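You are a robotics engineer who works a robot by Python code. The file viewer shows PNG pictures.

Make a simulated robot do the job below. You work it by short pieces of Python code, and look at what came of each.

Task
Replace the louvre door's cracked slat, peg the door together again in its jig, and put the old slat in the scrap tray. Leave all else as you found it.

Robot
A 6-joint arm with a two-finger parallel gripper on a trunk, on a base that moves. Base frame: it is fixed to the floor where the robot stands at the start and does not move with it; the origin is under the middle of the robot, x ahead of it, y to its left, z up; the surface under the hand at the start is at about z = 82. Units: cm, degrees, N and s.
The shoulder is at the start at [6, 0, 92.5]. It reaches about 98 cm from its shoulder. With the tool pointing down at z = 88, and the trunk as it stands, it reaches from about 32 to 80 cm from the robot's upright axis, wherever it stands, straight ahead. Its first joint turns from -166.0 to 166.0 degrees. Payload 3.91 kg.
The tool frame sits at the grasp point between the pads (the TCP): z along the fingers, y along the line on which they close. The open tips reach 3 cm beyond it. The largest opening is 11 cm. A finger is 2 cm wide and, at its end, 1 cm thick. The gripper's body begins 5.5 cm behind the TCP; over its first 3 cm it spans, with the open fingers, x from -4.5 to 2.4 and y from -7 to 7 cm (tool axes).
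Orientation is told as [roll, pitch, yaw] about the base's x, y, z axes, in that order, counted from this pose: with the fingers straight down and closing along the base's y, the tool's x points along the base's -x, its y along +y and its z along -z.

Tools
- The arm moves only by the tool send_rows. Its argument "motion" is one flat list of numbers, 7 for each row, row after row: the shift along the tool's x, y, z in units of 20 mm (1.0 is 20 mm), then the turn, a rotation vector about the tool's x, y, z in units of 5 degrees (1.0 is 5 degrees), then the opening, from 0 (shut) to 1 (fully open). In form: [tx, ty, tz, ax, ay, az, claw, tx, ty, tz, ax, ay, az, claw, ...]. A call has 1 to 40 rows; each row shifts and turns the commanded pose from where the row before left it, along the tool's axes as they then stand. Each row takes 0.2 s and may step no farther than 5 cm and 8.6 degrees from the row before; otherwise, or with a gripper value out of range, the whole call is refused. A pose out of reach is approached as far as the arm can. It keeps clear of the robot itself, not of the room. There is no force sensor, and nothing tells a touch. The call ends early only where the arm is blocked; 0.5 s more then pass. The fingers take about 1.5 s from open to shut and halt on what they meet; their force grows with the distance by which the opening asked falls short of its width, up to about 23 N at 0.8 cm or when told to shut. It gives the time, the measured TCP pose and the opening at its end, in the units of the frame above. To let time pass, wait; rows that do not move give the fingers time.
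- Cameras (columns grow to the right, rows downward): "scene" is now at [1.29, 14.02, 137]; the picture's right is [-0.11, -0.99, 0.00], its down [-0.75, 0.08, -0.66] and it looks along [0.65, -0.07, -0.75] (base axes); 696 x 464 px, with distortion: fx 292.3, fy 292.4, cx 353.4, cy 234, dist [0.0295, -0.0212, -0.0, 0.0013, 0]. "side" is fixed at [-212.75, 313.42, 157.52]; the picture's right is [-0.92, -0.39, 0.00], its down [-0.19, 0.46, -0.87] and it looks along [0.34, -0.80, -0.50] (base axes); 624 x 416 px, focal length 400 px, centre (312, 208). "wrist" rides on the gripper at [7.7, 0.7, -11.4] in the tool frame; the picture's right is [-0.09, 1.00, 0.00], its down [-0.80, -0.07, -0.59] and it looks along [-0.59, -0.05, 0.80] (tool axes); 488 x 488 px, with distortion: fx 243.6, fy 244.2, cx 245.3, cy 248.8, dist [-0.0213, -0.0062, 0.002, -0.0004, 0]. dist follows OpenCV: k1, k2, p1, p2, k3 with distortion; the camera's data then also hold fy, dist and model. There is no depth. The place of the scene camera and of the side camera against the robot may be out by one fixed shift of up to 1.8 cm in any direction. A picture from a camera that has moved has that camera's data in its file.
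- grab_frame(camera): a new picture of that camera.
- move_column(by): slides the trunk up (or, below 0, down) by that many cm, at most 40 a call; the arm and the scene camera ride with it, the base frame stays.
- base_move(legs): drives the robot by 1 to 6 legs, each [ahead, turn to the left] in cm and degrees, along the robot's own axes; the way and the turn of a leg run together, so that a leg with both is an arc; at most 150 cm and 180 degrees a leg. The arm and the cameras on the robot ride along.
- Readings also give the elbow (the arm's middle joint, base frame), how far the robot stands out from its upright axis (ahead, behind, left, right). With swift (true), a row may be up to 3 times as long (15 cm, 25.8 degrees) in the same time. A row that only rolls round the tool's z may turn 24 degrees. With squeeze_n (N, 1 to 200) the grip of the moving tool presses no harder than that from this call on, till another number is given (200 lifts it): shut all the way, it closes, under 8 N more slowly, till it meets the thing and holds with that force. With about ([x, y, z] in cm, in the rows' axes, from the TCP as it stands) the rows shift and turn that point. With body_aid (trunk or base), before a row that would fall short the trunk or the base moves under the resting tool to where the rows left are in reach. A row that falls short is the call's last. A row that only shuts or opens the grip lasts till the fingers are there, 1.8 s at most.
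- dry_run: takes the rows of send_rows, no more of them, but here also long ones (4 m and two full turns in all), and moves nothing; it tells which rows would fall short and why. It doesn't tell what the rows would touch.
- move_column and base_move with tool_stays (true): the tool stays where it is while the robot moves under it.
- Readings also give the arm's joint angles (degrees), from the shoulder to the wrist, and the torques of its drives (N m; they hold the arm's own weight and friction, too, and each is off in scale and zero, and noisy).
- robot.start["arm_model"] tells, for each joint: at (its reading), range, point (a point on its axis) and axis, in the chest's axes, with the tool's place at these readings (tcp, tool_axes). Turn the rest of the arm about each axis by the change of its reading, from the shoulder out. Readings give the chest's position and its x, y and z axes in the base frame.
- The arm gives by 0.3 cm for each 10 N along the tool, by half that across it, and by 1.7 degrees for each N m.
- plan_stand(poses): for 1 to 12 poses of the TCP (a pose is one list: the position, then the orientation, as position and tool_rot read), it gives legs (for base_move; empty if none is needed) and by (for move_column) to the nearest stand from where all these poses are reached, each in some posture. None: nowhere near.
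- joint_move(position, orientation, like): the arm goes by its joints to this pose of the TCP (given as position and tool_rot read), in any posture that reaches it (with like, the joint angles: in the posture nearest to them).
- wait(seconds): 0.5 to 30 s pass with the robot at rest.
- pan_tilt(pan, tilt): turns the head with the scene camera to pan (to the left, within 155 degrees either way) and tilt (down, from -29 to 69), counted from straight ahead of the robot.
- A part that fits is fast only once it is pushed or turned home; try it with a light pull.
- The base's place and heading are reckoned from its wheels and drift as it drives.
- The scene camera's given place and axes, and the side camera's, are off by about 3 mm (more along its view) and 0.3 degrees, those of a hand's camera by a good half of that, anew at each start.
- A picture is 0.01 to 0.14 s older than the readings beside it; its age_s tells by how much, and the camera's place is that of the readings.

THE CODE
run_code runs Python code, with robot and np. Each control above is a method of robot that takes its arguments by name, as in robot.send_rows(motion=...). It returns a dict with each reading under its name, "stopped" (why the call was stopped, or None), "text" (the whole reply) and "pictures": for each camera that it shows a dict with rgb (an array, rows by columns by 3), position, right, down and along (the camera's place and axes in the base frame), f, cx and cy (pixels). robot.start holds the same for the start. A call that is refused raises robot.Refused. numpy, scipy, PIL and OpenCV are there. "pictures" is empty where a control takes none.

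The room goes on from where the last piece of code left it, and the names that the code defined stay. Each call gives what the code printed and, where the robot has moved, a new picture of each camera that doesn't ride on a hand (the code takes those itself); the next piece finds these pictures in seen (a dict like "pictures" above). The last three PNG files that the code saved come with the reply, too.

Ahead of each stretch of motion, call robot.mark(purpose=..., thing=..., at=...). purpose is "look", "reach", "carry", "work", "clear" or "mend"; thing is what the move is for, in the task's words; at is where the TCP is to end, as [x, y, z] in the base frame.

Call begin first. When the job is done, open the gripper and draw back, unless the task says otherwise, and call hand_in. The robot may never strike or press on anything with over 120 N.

Request:
begin()

```text
The code runs in /workdir/runs/start0.
t: 0.0
position: [29.78, 30.87, 101.2]
tool_rot: [-0.1, 0.0, 0.0]
width: 11.03
joint angles: [-52.6, -0.5, 0.0, 113.2, 0.0, 67.2, 52.6]
joint torques: [0.32, -7.93, -0.17, -9.73, -0.01, -0.04, 0.09]
elbow: [8.15, 2.66, 132.34]
trunk travel left (down, up): [-35.0, 26.0]
robot x, y, heading: [-0.08, -0.07, 0.0]
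stands out: [35.2, 26.0, 38.0, 26.3]
chest position: [0.02, 0.09, 92.47]
chest axes: [[1.0, 0.0, 0.0], [0.0, 1.0, -0.0001], [0.0, 0.0001, 1.0]]
head pan, tilt: [-6.3, 48.8]
at 0 s; pictures: scene, side
```

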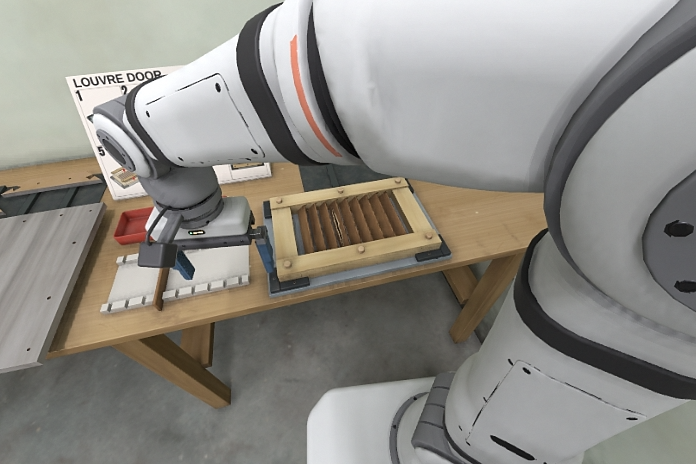

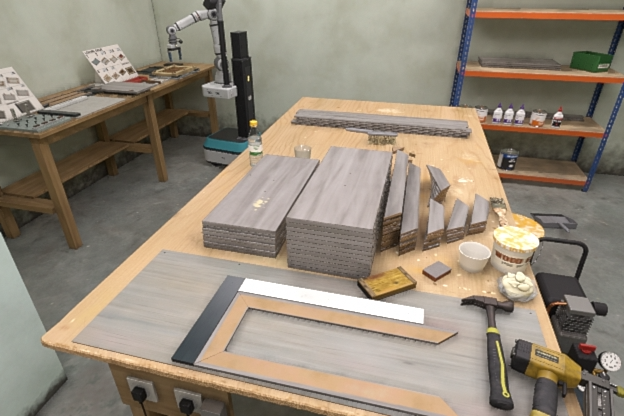

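```python
from PIL import Image
import cv2
print(robot.start.keys())
print(robot.start['arm_model'])
print(robot.start['text'])
def save(rgb,name,scale=1,box=None):
    im=Image.fromarray(np.asarray(rgb).astype(np.uint8))
    if box: im=im.crop(box)
    im=im.resize((int(im.width*scale),int(im.height*scale)),Image.LANCZOS)
    im.save(name)
s=robot.start['pictures']['scene']
print({k:v for k,v in s.items() if k!='rgb'})
w=robot.grab_frame(camera='wrist')
print(w.keys())
W0=w['pictures']['wrist']
print({k:v for k,v in W0.items() if k!='rgb'})
save(W0['rgb'],'w.png',2)
save(s['rgb'],'s1.png',5,(245,160,465,310))
save(s['rgb'],'s2.png',4,(50,50,300,330))
```

```text
dict_keys(['stopped', 'text', 't', 'position', 'tool_rot', 'width', 'joint angles', 'joint torques', 'elbow', 'trunk travel left (down, up)', 'robot x, y, heading', 'stands out', 'chest position', 'chest axes', 'head pan, tilt', 'pictures', 'arm_model'])
{'at': [-52.58, -0.47, 0.0, 113.25, 0.0, 67.23, 52.58], 'range': [[-164.0, 164.0], [-84.0, 118.0], [0.0, 0.0], [2.0, 147.0], [-164.0, 164.0], [-115.0, 115.0], [-172.0, 172.0]], 'point': [[6.0, 0.0, -15.98], [6.0, 0.0, 0.02], [5.94, -0.08, 12.02], [8.09, 2.73, 40.05], [15.62, 12.57, 38.95], [29.71, 30.99, 29.21], [29.71, 30.99, 22.21]], 'axis': [[0.0, 0.0001, -1.0], [-0.7942, 0.6076, 0.0], [0.0, 0.0, 0.0], [-0.7942, 0.6076, 0.0], [0.5603, 0.7323, -0.387], [-0.7942, 0.6076, 0.0], [0.0, 0.0, -1.0]], 'slides': [False, False, False, False, False, False, False], 'tcp': [29.71, 30.99, 8.71], 'tool_axes': [[-1.0, 0.0, 0.0], [0.0, 1.0, 0.0], [0.0, 0.0, -1.0]]}
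t: 0.0
position: [29.78, 30.87, 101.2]
tool_rot: [-0.1, 0.0, 0.0]
width: 11.03
joint angles: [-52.6, -0.5, 0.0, 113.2, 0.0, 67.2, 52.6]
joint torques: [0.32, -7.93, -0.17, -9.73, -0.01, -0.04, 0.09]
elbow: [8.15, 2.66, 132.34]
trunk travel left (down, up): [-35.0, 26.0]
robot x, y, heading: [-0.08, -0.07, 0.0]
stands out: [35.2, 26.0, 38.0, 26.3]
chest position: [0.02, 0.09, 92.47]
chest axes: [[1.0, 0.0, 0.0], [0.0, 1.0, -0.0001], [0.0, 0.0001, 1.0]]
head pan, tilt: [-6.3, 48.8]
{'position': array([  1.29,  14.02, 137.  ]), 'right': array([-1.101e-01, -9.939e-01,  1.000e-04]), 'down': array([-0.7483,  0.0829, -0.6582]), 'along': array([ 0.6542, -0.0725, -0.7528]), 'f': 292.3, 'cx': 353.4, 'cy': 234.0, 'fy': 292.4, 'dist': array([ 0.0295, -0.0212, -0.    ,  0.0013,  0.    ]), 'model': 'radial', 'age_s': 0.081}
dict_keys(['stopped', 'text', 'taken', 'pictures'])
{'position': array([ 21.89,  31.7 , 112.51]), 'right': array([ 8.810e-02,  9.961e-01, -8.000e-04]), 'down': array([ 0.8006, -0.0703,  0.5951]), 'along': array([ 0.5927, -0.053 , -0.8037]), 'f': 243.6, 'cx': 245.3, 'cy': 248.8, 'fy': 244.2, 'dist': array([-0.0213, -0.0062,  0.002 , -0.0004,  0.    ]), 'model': 'radial', 'age_s': 0.077}
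at 0 s; pictures: w.png, s1.png, s2.png
```

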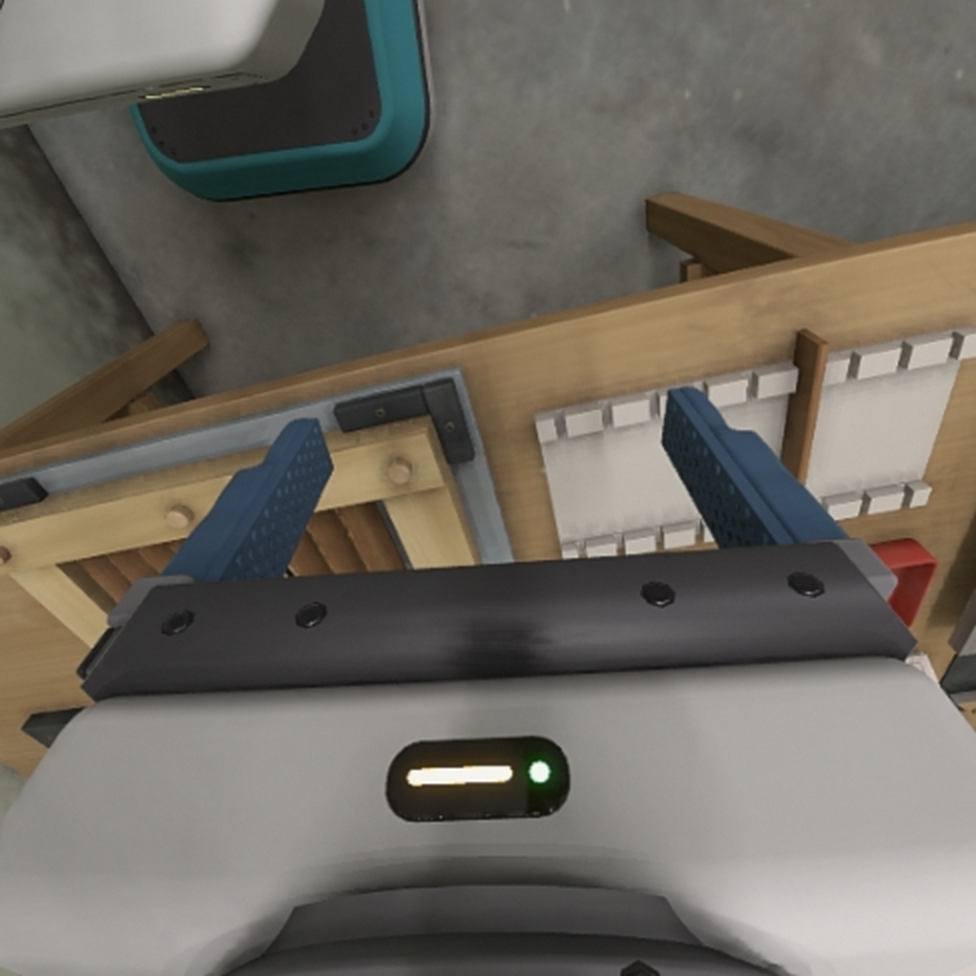

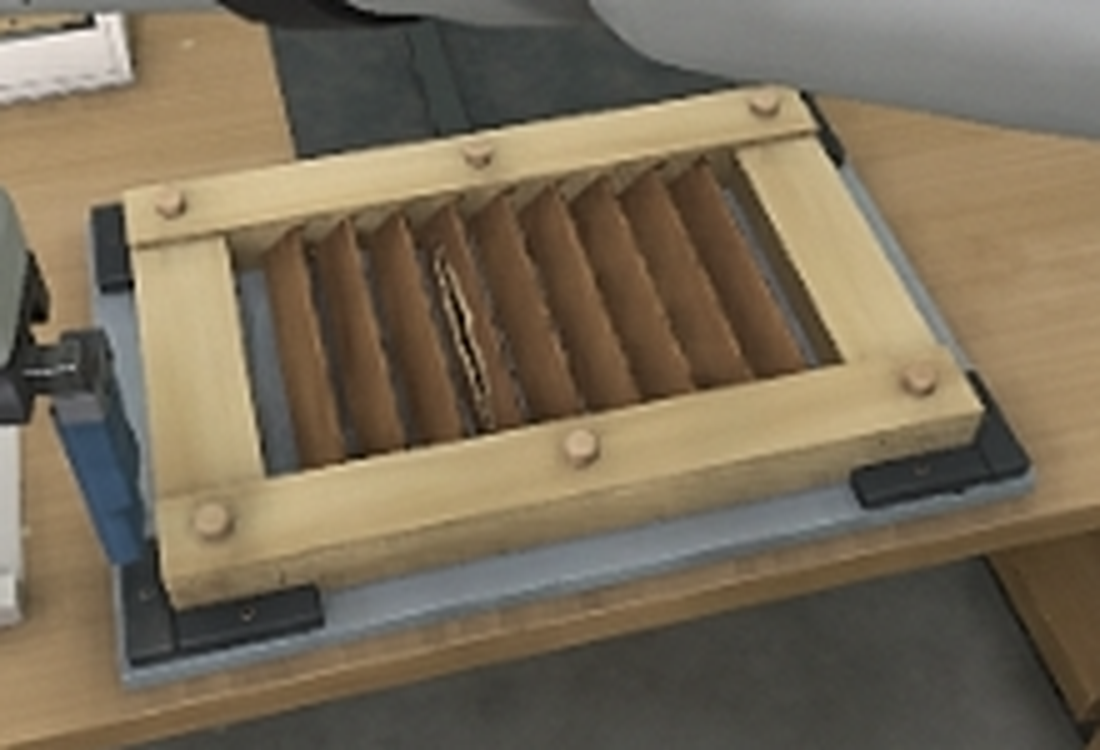

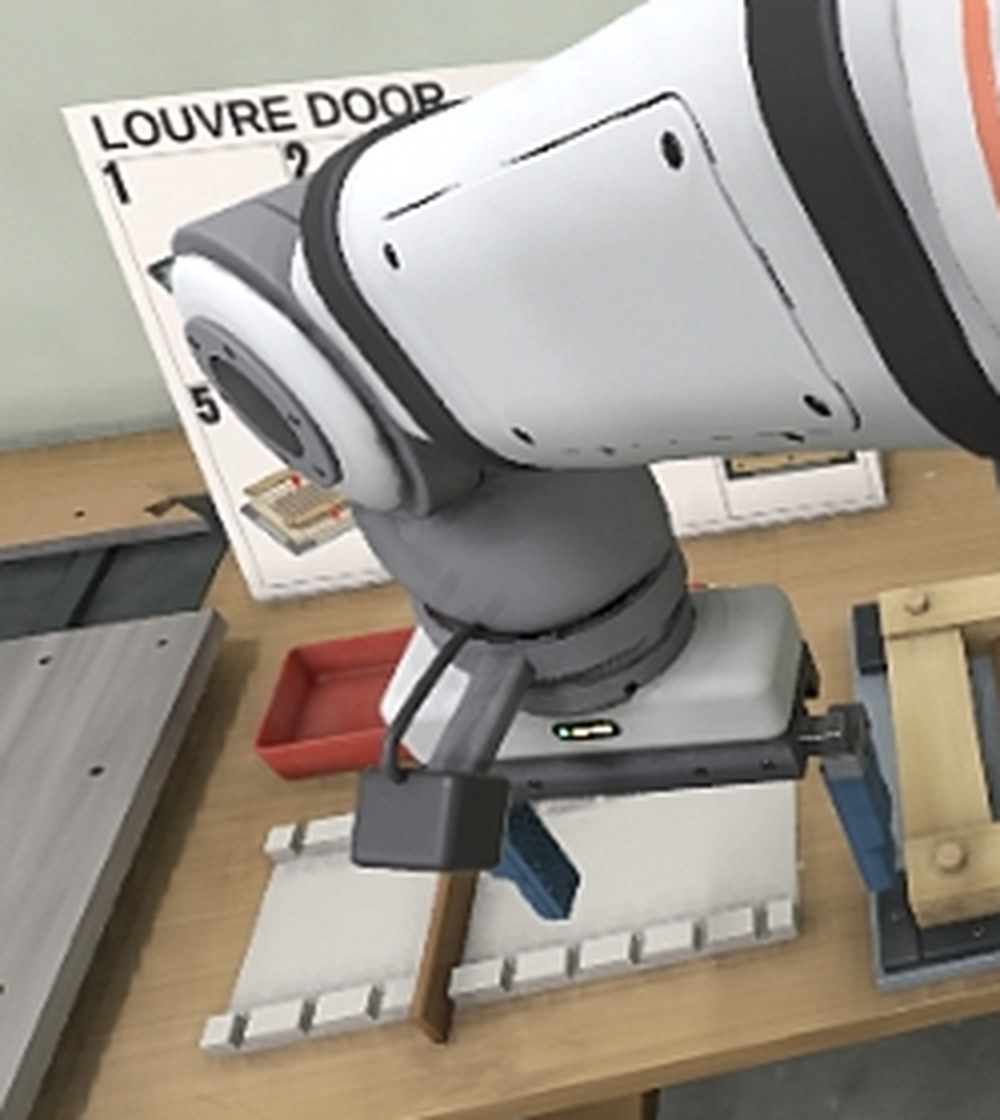

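```python
from scipy.spatial.transform import Rotation as Rot
def Kd(c):
    K=np.array([[c['f'],0,c['cx']],[0,c.get('fy',c['f']),c['cy']],[0,0,1.]])
    return K,np.array(c.get('dist',np.zeros(5)),float)
def Rc(c): return np.array([c['right'],c['down'],c['along']],float)
def ray(c,u,v):
    K,d=Kd(c)
    p=cv2.undistortPoints(np.array([[[u,v]]],float),K,d)[0,0]
    r=Rc(c).T@np.array([p[0],p[1],1]); return r/np.linalg.norm(r)
def onz(c,u,v,z):
    r=ray(c,u,v); o=np.array(c['position']); return o+r*(z-o[2])/r[2]
def proj(c,P):
    K,d=Kd(c); P=np.atleast_2d(np.array(P,float))
    q=(P-np.array(c['position']))@Rc(c).T
    return cv2.projectPoints(q,np.zeros(3),np.zeros(3),K,d)[0][:,0]
def tri(obs):
    A=np.zeros((3,3));b=np.zeros(3)
    for c,u,v in obs:
        r=ray(c,u,v);M=np.eye(3)-np.outer(r,r);A+=M;b+=M@np.array(c['position'])
    P=np.linalg.solve(A,b)
    return P,[np.round(proj(c,P)[0]-[u,v],1) for c,u,v in obs]
np.set_printoptions(precision=2,suppress=True,linewidth=160)
S0=s
def c1(x,y): return 245+(x+.5)/5-.5,160+(y+.5)/5-.5
def c2(x,y): return 50+(x+.5)/4-.5,50+(y+.5)/4-.5
def cw(x,y): return (x+.5)/2-.5,(y+.5)/2-.5
print('peg near-left',tri([(S0,*c1(210,516)),(W0,*cw(399,472))]))
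print('peg near-mid',tri([(S0,*c1(580,445)),(W0,*cw(177,518))]))
print('jig corner',tri([(S0,*c1(126,683)),(W0,*cw(459,369))]))
print('stile corner',tri([(S0,*c1(164,572)),(W0,*cw(428,419))]))
for n,p in dict(p1=(210,516),p2=(580,445),p3=(919,377),p4=(170,198),p5=(479,151),p6=(765,101)).items(): print(n,onz(S0,*c1(*p),88))
for n,p in dict(rack1=(205,1050),rack2=(797,935),tray1=(280,778),sheet1=(255,600),sheet2=(885,505),slat=(440,1040)).items(): print(n,onz(S0,*c2(*p),82))
sd=robot.start['pictures']['side']
save(sd['rgb'],'sd.png',6,(70,20,250,130))
```

```text
peg near-left (array([38.87, 24.15, 86.1 ]), [array([-0.1,  0.5]), array([-0.1,  0.8])])
peg near-mid (array([40.96,  8.02, 86.29]), [array([-0. , -0.1]), array([ 0. , -0.2])])
jig corner (array([34.22, 28.38, 81.08]), [array([-0.2,  0.4]), array([-0.2,  0.6])])
stile corner (array([36.19, 26.26, 85.3 ]), [array([-1.,  3.]), array([-1.3,  4.9])])
p1 [37.59 23.77 88.  ]
p2 [39.59  8.23 88.  ]
p3 [41.75 -7.17 88.  ]
p4 [57.31 26.49 88.  ]
p5 [59.2  10.96 88.  ]
p6 [61.55 -4.44 88.  ]
rack1 [33.93 61.62 82.  ]
rack2 [37.43 32.87 82.  ]
tray1 [52.07 65.06 82.  ]
sheet1 [68.91 73.26 82.  ]
sheet2 [74.96 30.91 82.  ]
slat [33.19 50.01 82.  ]
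at 0 s; pictures: sd.png
```

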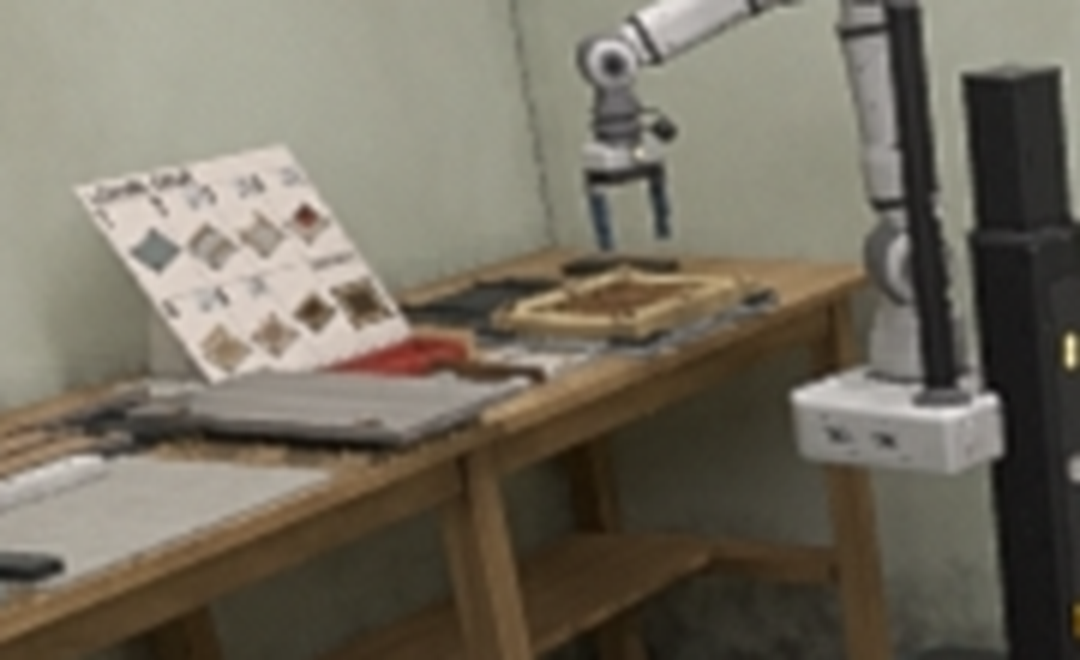

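```python
from scipy.spatial.transform import Slerp
R0=np.diag([-1.,1,-1])
def RPY(r,p,y): return Rot.from_euler('xyz',[r,p,y],degrees=True).as_matrix()@R0
def toRPY(R): return Rot.from_matrix(R@R0).as_euler('xyz',degrees=True)
CMD=dict(p=np.array(robot.start['position'],float),R=RPY(*robot.start['tool_rot']),w=11.0)
LAST=robot.start
def plan(wps,start=None,v=3.0,wv=7.0,ease=True):
    """wps: list of (p,R,w[,v]); returns list of poses, evenly timed"""
    st=start or CMD
    p,R,w=st['p'].copy(),st['R'].copy(),st['w']
    segs=[]
    for wp in wps:
        p1=p if wp[0] is None else np.array(wp[0],float); R1=R if wp[1] is None else wp[1]; w1=w if wp[2] is None else wp[2]
        vv=wp[3] if len(wp)>3 else v
        rv=Rot.from_matrix(R.T@R1).as_rotvec()
        n=max(np.linalg.norm(p1-p)/vv,np.degrees(np.linalg.norm(rv))/wv,1e-6)
        n=max(1,int(np.ceil(n-1e-6)))
        for i in range(1,n+1):
            t=i/n
            segs.append((p+(p1-p)*t,R@Rot.from_rotvec(rv*t).as_matrix(),w+(w1-w)*t))
        p,R,w=p1,R1,w1
    return segs
def rows_of(poses,start=None):
    st=start or CMD
    p,R=st['p'],st['R'];out=[]
    for p1,R1,w in poses:
        out+=list(R.T@(p1-p)/2.0)+list(np.degrees(Rot.from_matrix(R.T@R1).as_rotvec())/5)+[float(np.clip(w/11.0,0,1))]
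        p,R=p1,R1
    return [float(x) for x in out]
def send(poses,quiet=False,**kw):
    global LAST
    for i in range(0,len(poses),40):
        ch=poses[i:i+40]
        r=robot.send_rows(motion=rows_of(ch),**kw); LAST=r
        CMD.update(p=ch[-1][0].copy(),R=ch[-1][1].copy(),w=ch[-1][2])
        if r['stopped']:
            print('STOPPED',r['text']); break
    if not quiet: rep(r)
    return r
def rep(r):
    print('t',r['t'],'pos',r['position'],'err',np.array(r['position'])-CMD['p'],'rot',r['tool_rot'],'cmd',toRPY(CMD['R']),'w',r['width'],'tq',r['joint torques'])
def go(wps,v=3.0,wv=7.0,quiet=False,**kw): return send(plan(wps,v=v,wv=wv),quiet=quiet,**kw)
def dry(wps,**kw): return robot.dry_run(motion=rows_of(plan(wps,v=4.9,wv=8.5)[:40]))['text']
def wrist(): return robot.grab_frame(camera='wrist')['pictures']['wrist']
def scene(): return robot.grab_frame(camera='scene')['pictures']['scene']
robot.mark(purpose='reach',thing='pegs of the louvre door',at=[45,9,103])
r=go([([45,9,103],RPY(0,0,7.5),11)])
print(r['text'])
W1=wrist(); S1=scene()
save(W1['rgb'],'w.png',2)
save(S1['rgb'],'s1.png',5,(55,50,295,210))
```

```text
t 2.3 pos [45.02, 9.23, 102.55] err [ 0.02  0.23 -0.45] rot [0.2, 0.1, 7.5] cmd [0.  0.  7.5] w 11.03 tq [0.09, -8.57, -0.36, -9.77, -0.12, -0.08, 0.09]
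t: 2.3
position: [45.02, 9.23, 102.55]
tool_rot: [0.2, 0.1, 7.5]
width: 11.03
joint angles: [-13.1, 0.5, 0.0, 110.0, 0.1, 69.6, 5.5]
joint torques: [0.09, -8.57, -0.36, -9.77, -0.12, -0.08, 0.09]
elbow: [9.76, 0.79, 132.37]
joints allow a turn about the tool's z of: [160.0, -170.0]
trunk travel left (down, up): [-35.0, 26.0]
robot x, y, heading: [-0.08, -0.07, 0.0]
stands out: [49.8, 26.0, 26.3, 26.3]
chest position: [0.02, 0.1, 92.47]
chest axes: [[1.0, 0.0, -0.0001], [0.0, 1.0, -0.0002], [0.0001, 0.0002, 1.0]]
head pan, tilt: [-6.3, 48.8]
at 2 s; pictures: scene, side, w.png, s1.png
```

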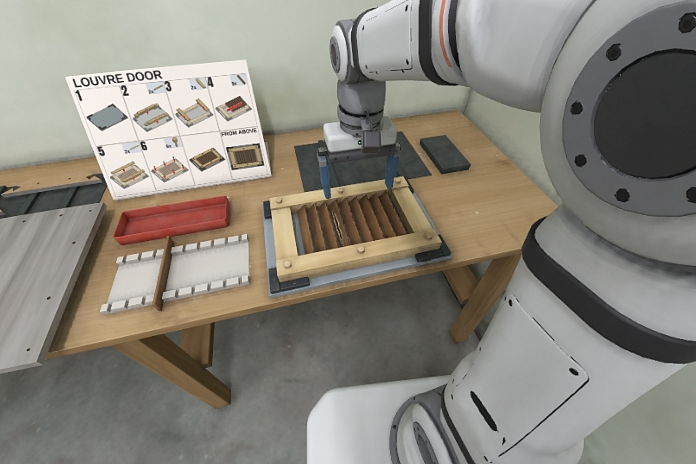

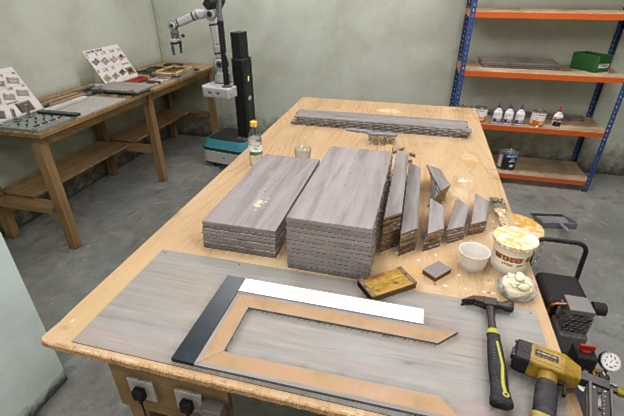

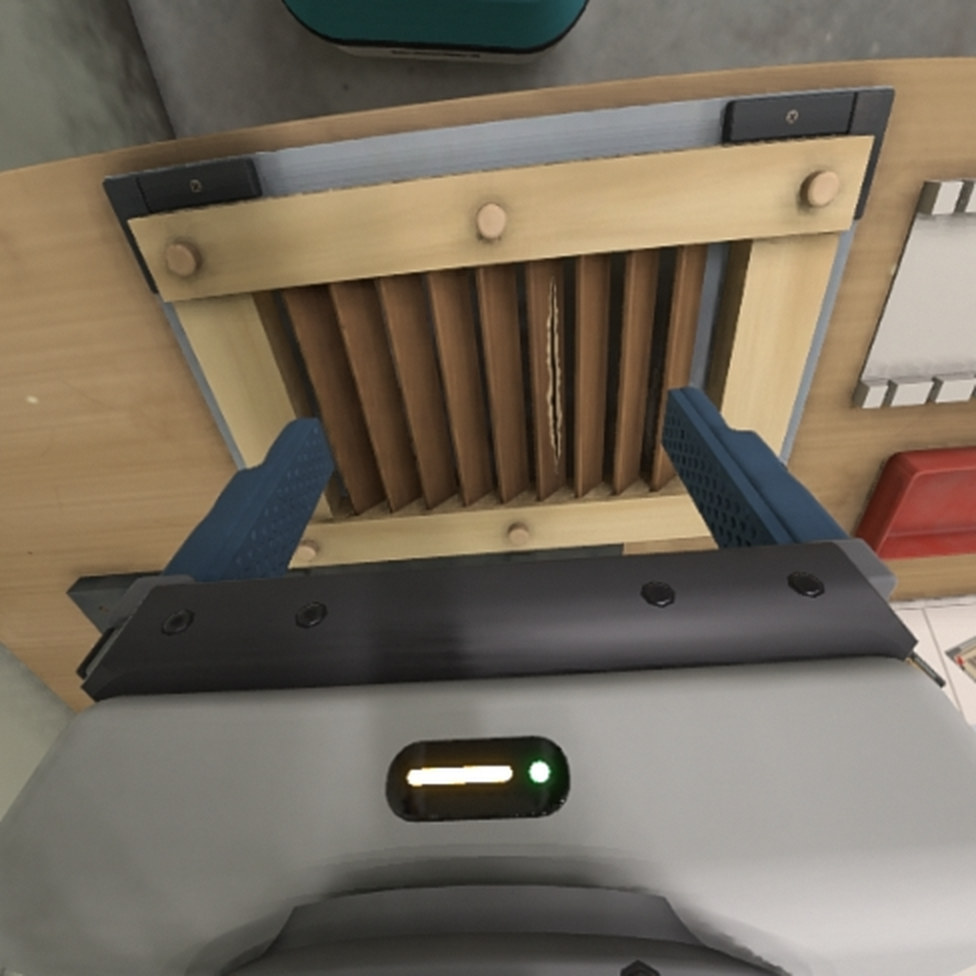

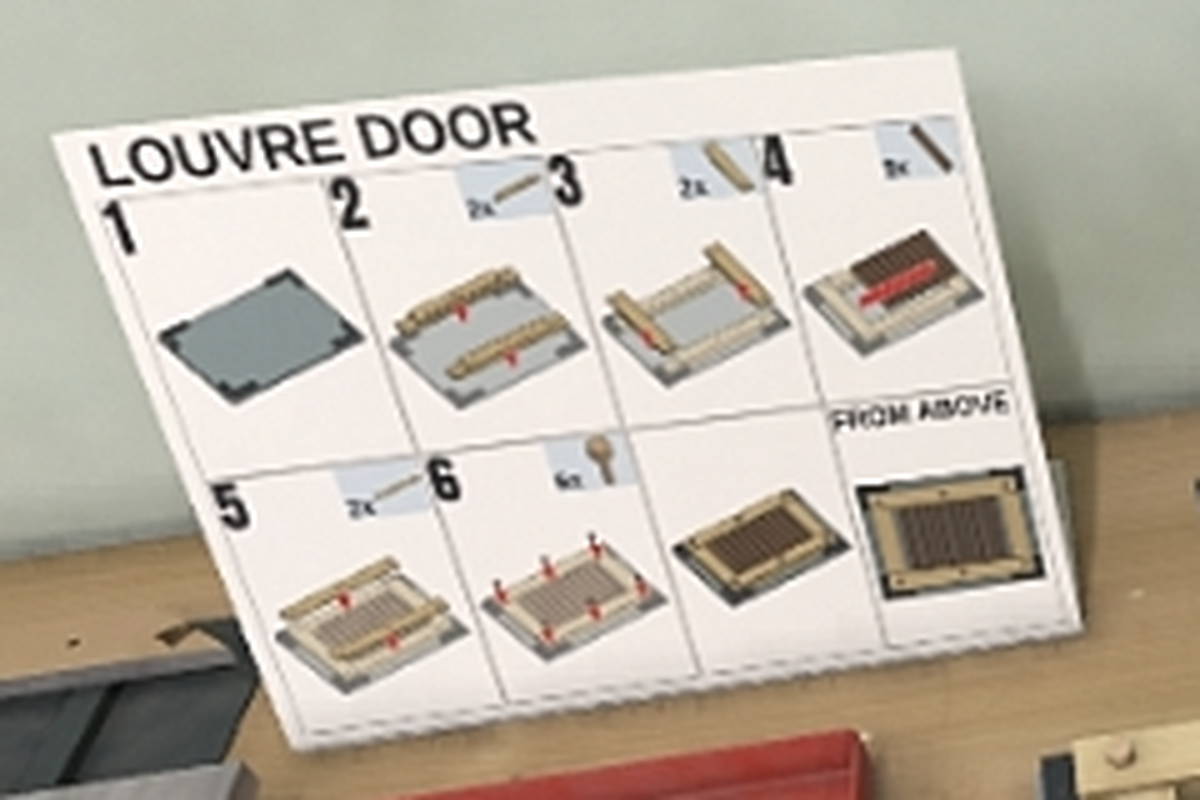

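```python
def gam(rgb,g=0.55): return (255*(np.asarray(rgb)/255.)**g).astype(np.uint8)
save(gam(S1['rgb']),'s1.png',5,(280,100,560,260))
save(S1['rgb'],'s2.png',10,(130,70,270,200))
save(S1['rgb'],'s3.png',6,(90,185,270,325))
AM=robot.start['arm_model']
def FK(r):
    q=np.array(r['joint angles'])-np.array(AM['at'])
    T=np.eye(4)
    for i in range(7):
        a=np.array(AM['axis'][i],float)
        if np.linalg.norm(a)<.5: continue
        a/=np.linalg.norm(a); p=np.array(AM['point'][i]); R=Rot.from_rotvec(a*np.radians(q[i])).as_matrix()
        M=np.eye(4);M[:3,:3]=R;M[:3,3]=p-R@p;T=T@M
    p=T[:3,:3]@np.array(AM['tcp'])+T[:3,3]
    R=T[:3,:3]@np.array(AM['tool_axes']).T
    return p+np.array(r['chest position']),toRPY(R)
print(FK(r), W1['position'], S1['position'])
```

```text
(array([ 45.04,   9.21, 102.54]), array([0.09, 0.1 , 7.57])) [ 37.31   8.8  113.93] [  1.29  14.04 137.  ]
at 2 s; pictures: s1.png, s2.png, s3.png
```

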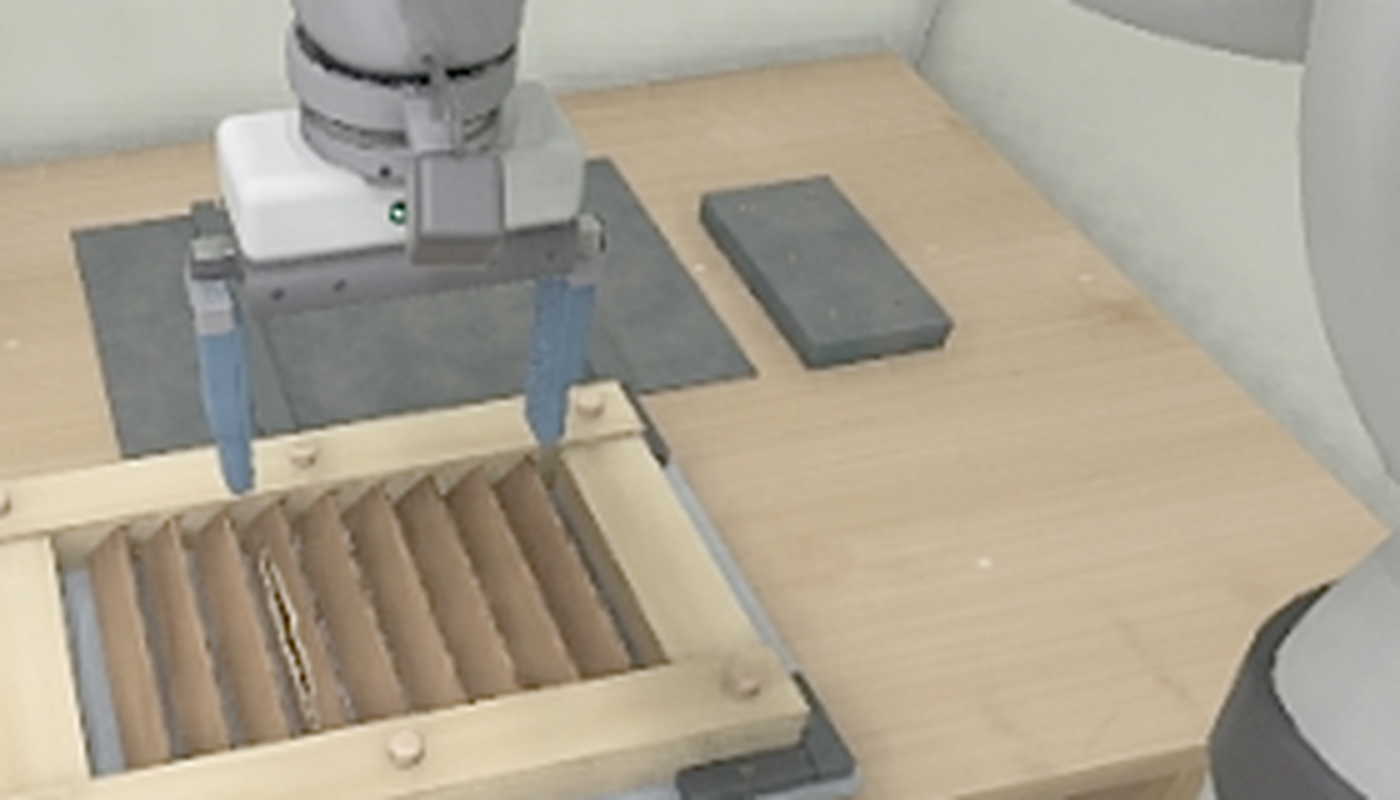

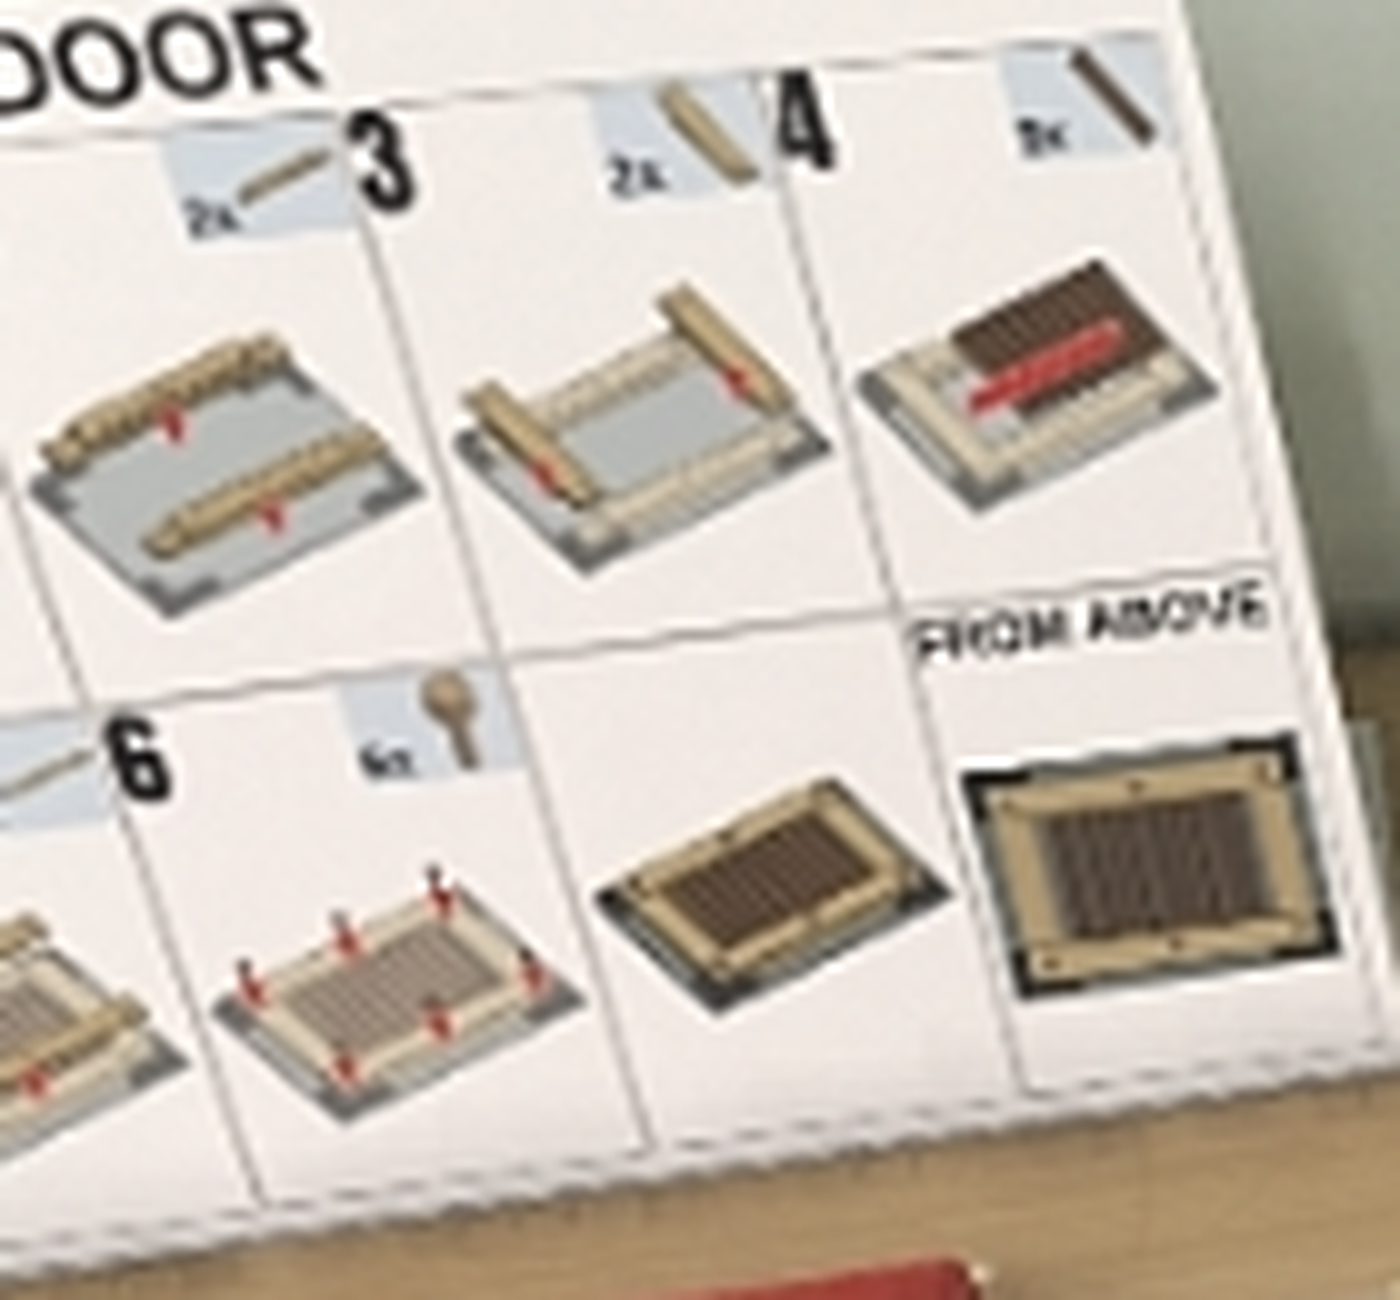

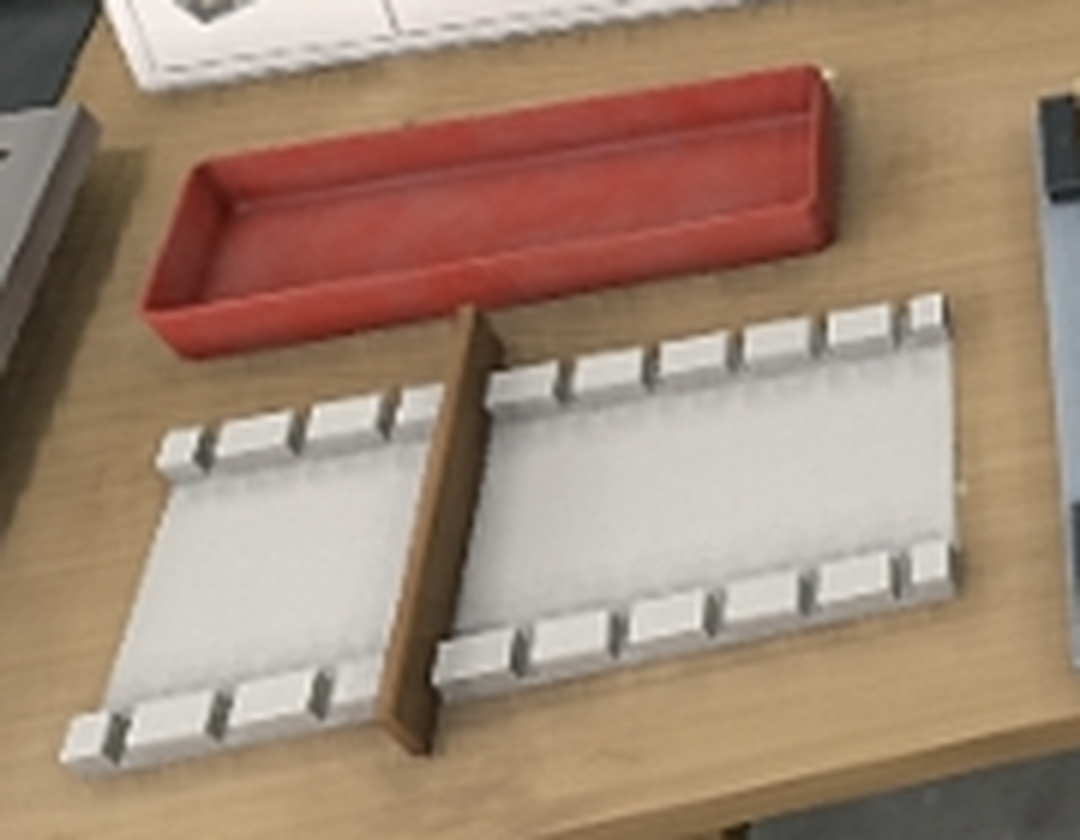

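```python
from PIL import ImageDraw
def zoom(c,box,scale,name,g=1.0,pts=None,grid=10,lines=None):
    im=Image.fromarray(gam(c['rgb'],g)).crop(box)
    im=im.resize((int(im.width*scale),int(im.height*scale)),Image.BICUBIC)
    d=ImageDraw.Draw(im)
    def T(u,v): return (u-box[0]+.5)*scale-.5,(v-box[1]+.5)*scale-.5
    if grid:
        for u in range((box[0]//grid+1)*grid,box[2],grid):
            x,_=T(u,0); d.line([x,0,x,6],fill=(255,255,0)); d.text((x+2,6),str(u),fill=(255,255,0))
        for v in range((box[1]//grid+1)*grid,box[3],grid):
            _,y=T(0,v); d.line([0,y,6,y],fill=(255,255,0)); d.text((8,y-5),str(v),fill=(255,255,0))
    if pts is not None:
        for u,v in pts:
            x,y=T(u,v); d.line([x-5,y,x+5,y],fill=(0,255,255)); d.line([x,y-5,x,y+5],fill=(0,255,255))
    if lines is not None:
        for L in lines:
            d.line([T(u,v) for u,v in L],fill=(0,255,255))
    im.save(name); return im
def unz(box,scale): return lambda x,y:(box[0]+(x+.5)/scale-.5,box[1]+(y+.5)/scale-.5)
zoom(W1,(40,60,260,290),6,'a.png')
zoom(W1,(240,30,460,280),6,'b.png')
zoom(S1,(255,165,465,305),7,'c.png')
```

```text
at 2 s; pictures: a.png, b.png, c.png
```

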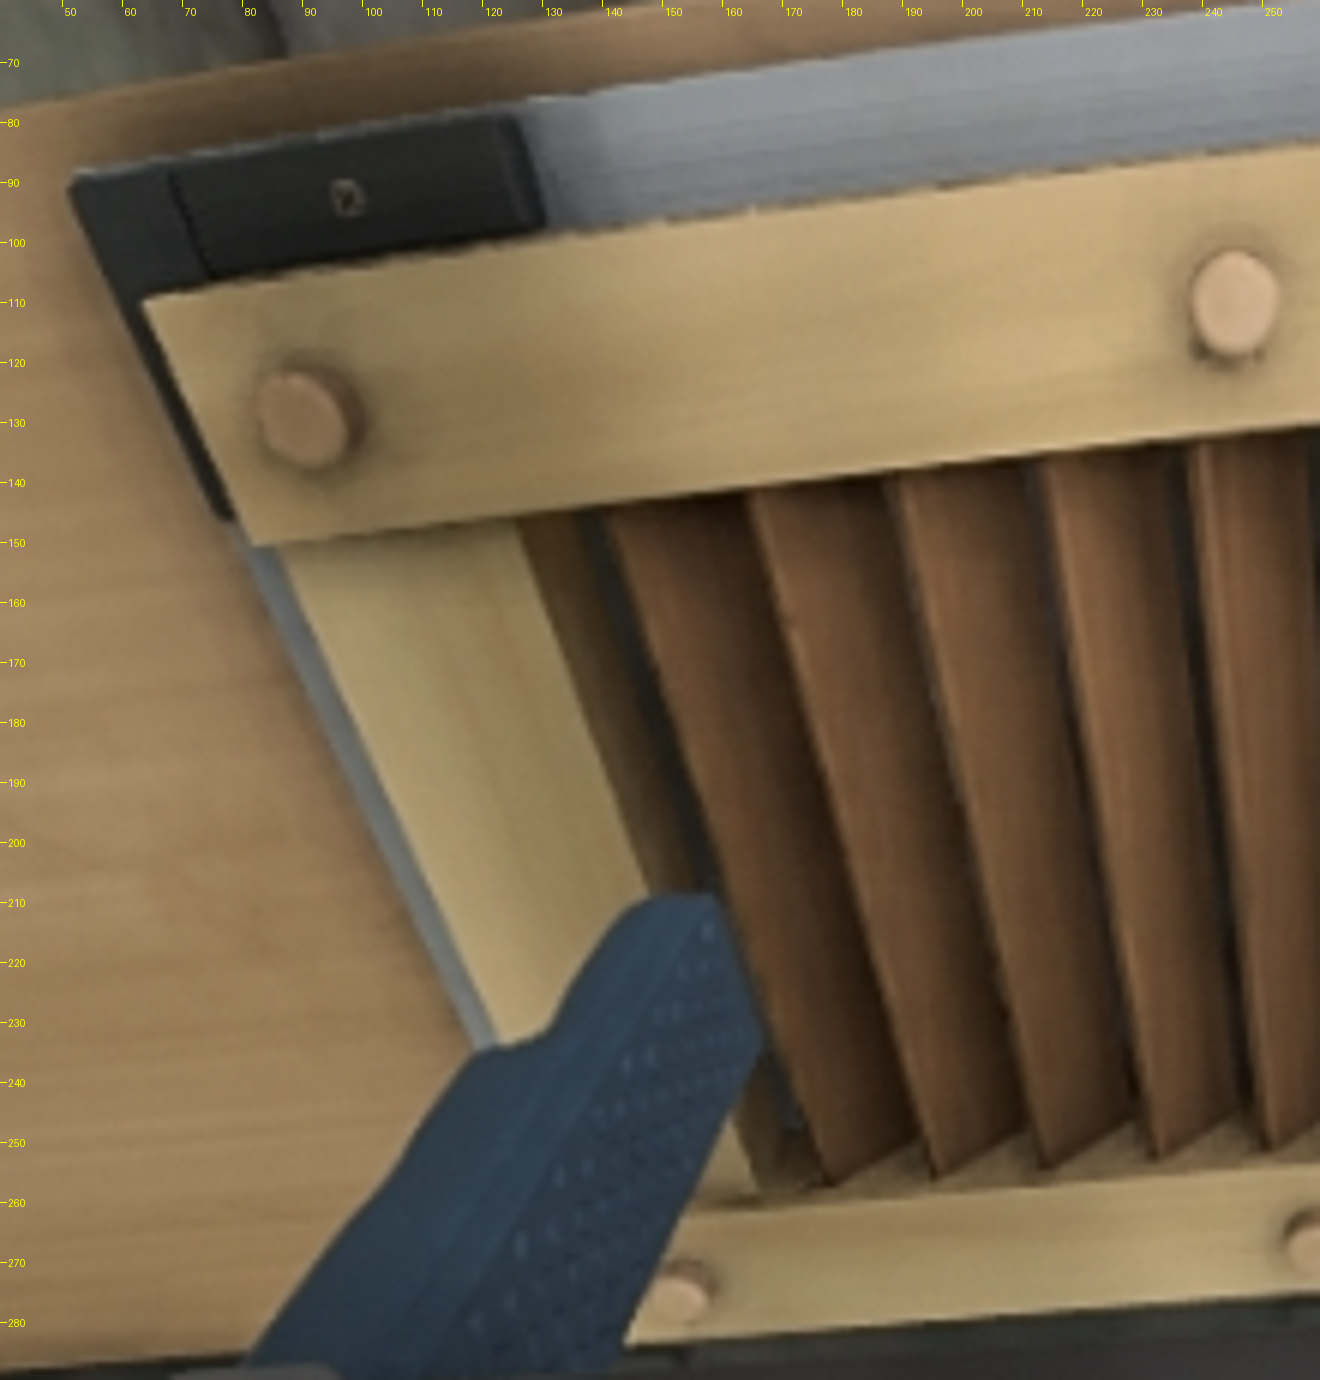

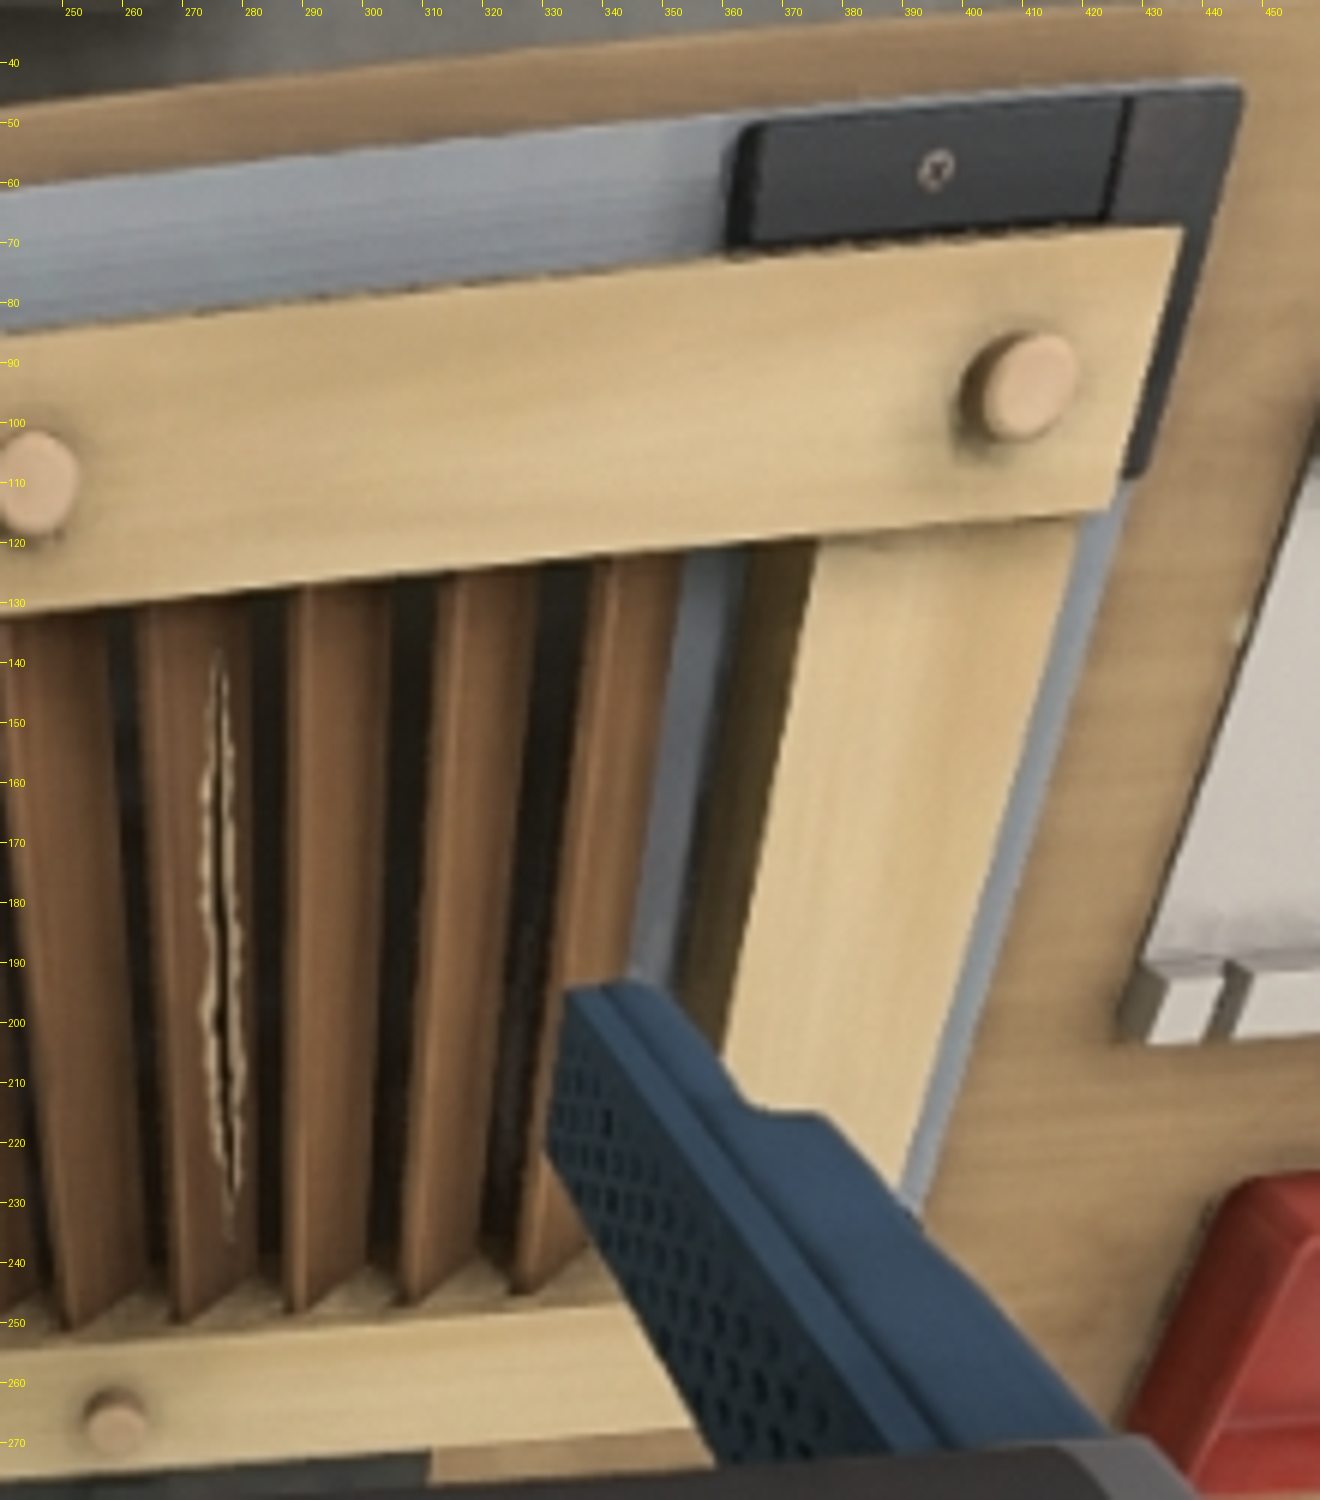

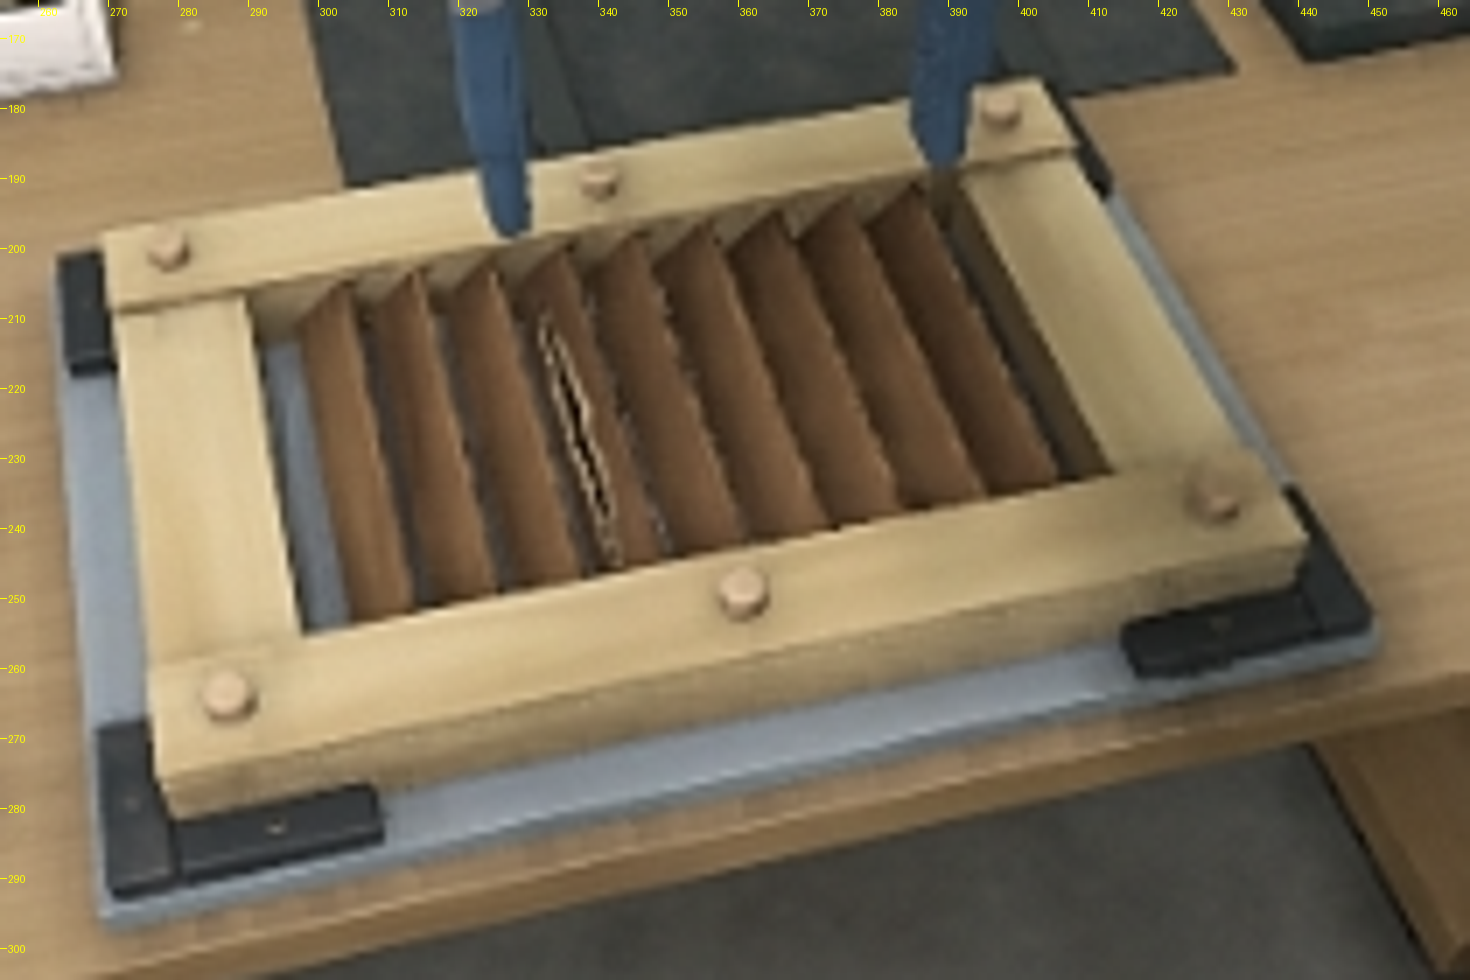

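```python
A=unz((40,60),6);B=unz((240,30),6);C=unz((255,165),7)
zoom(W0,(60,170,280,290),6,'a.png')
zoom(W0,(255,150,488,290),6,'b.png')
obs={
 'NL':[(W1,*B(1031,382)),(S1,*C(228,689))],
 'NM':[(W1,*B(36,481)),(S1,*C(743,587))],
 'NR':[(W1,*A(304,419)),(S1,*C(1217,494))],
 'FM':[(W1,*B(116,1429)),(S1,*C(600,175))],
 'FR':[(W1,*A(675,1297)),(S1,*C(1000,102))],
 'cNLo':[(W1,*B(1183,227)),(S1,*C(158,777))],
 'cNRo':[(W1,*A(141,300)),(S1,*C(1307,540))],
 'screwL':[(W1,*B(936,170)),(S1,*C(277,826))],
 'screwR':[(W1,*A(347,198)),(S1,*C(1221,624))],
}
for k,o in obs.items(): print(k,tri(o))
for k in obs: print(k,onz(W1,*obs[k][0][1:],86.5))
Rt=RPY(*LAST['tool_rot']);pt=np.array(LAST['position'])
for sy in (-1,1):
  for sx in (1,-1):
    print(sy,sx,proj(W1,pt+Rt@[sx*1,sy*5.5,3]))
print(A(715,895),A(763,1045),B(565,992),B(545,1150))
print(Rt.T@(W1['position']-pt), Rc(W1)@Rt)
Rt0=RPY(*robot.start['tool_rot']);print(Rt0.T@(W0['position']-np.array(robot.start['position'])))
```

```text
NL (array([37.95, 23.95, 87.71]), [array([-2.3, -1.7]), array([-1.1, -0.7])])
NM (array([40.29,  8.54, 87.28]), [array([-4.2, -1.1]), array([-1.9, -0.2])])
NR (array([42.97, -7.61, 86.26]), [array([-2.8,  0.8]), array([-1.1,  0.7])])
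FM (array([58.74, 11.31, 88.76]), [array([-2. , -1.7]), array([-1.2, -0.8])])
FR (array([64.2 , -4.96, 85.84]), [array([-1.7,  1.2]), array([-0.8,  0.8])])
cNLo (array([35.76, 26.05, 86.72]), [array([-2.4, -1.8]), array([-1.2, -0.8])])
cNRo (array([ 41.22, -10.22,  85.66]), [array([-2.7,  0.8]), array([-1. ,  0.7])])
screwL (array([35.22, 23.03, 84.39]), [array([-2.9, -1.8]), array([-1.4, -0.7])])
screwR (array([39.77, -7.33, 83.5 ]), [array([-3.1,  0.6]), array([-1.3,  0.7])])
NL [38.1  24.94 86.5 ]
NM [40.45  8.95 86.5 ]
NR [42.84 -7.15 86.5 ]
FM [60.97 11.86 86.5 ]
FR [63.31 -4.33 86.5 ]
cNLo [35.86 26.49 86.5 ]
cNRo [41.02 -9.35 86.5 ]
screwL [35.48 22.33 86.5 ]
screwR [39.47 -5.41 86.5 ]
-1 1 [[161.72 206.26]]
-1 -1 [[169.88 232.02]]
1 1 [[332.63 192.95]]
1 -1 [[329.01 220.56]]
(158.75, 208.75) (166.75, 233.75) (333.75, 194.91666666666666) (330.4166666666667, 221.25)
[  7.72   0.62 -11.36] [[-0.09  1.    0.  ]
 [-0.8  -0.07 -0.6 ]
 [-0.59 -0.05  0.8 ]]
[  7.89   0.81 -11.31]
at 2 s; pictures: a.png, b.png
```

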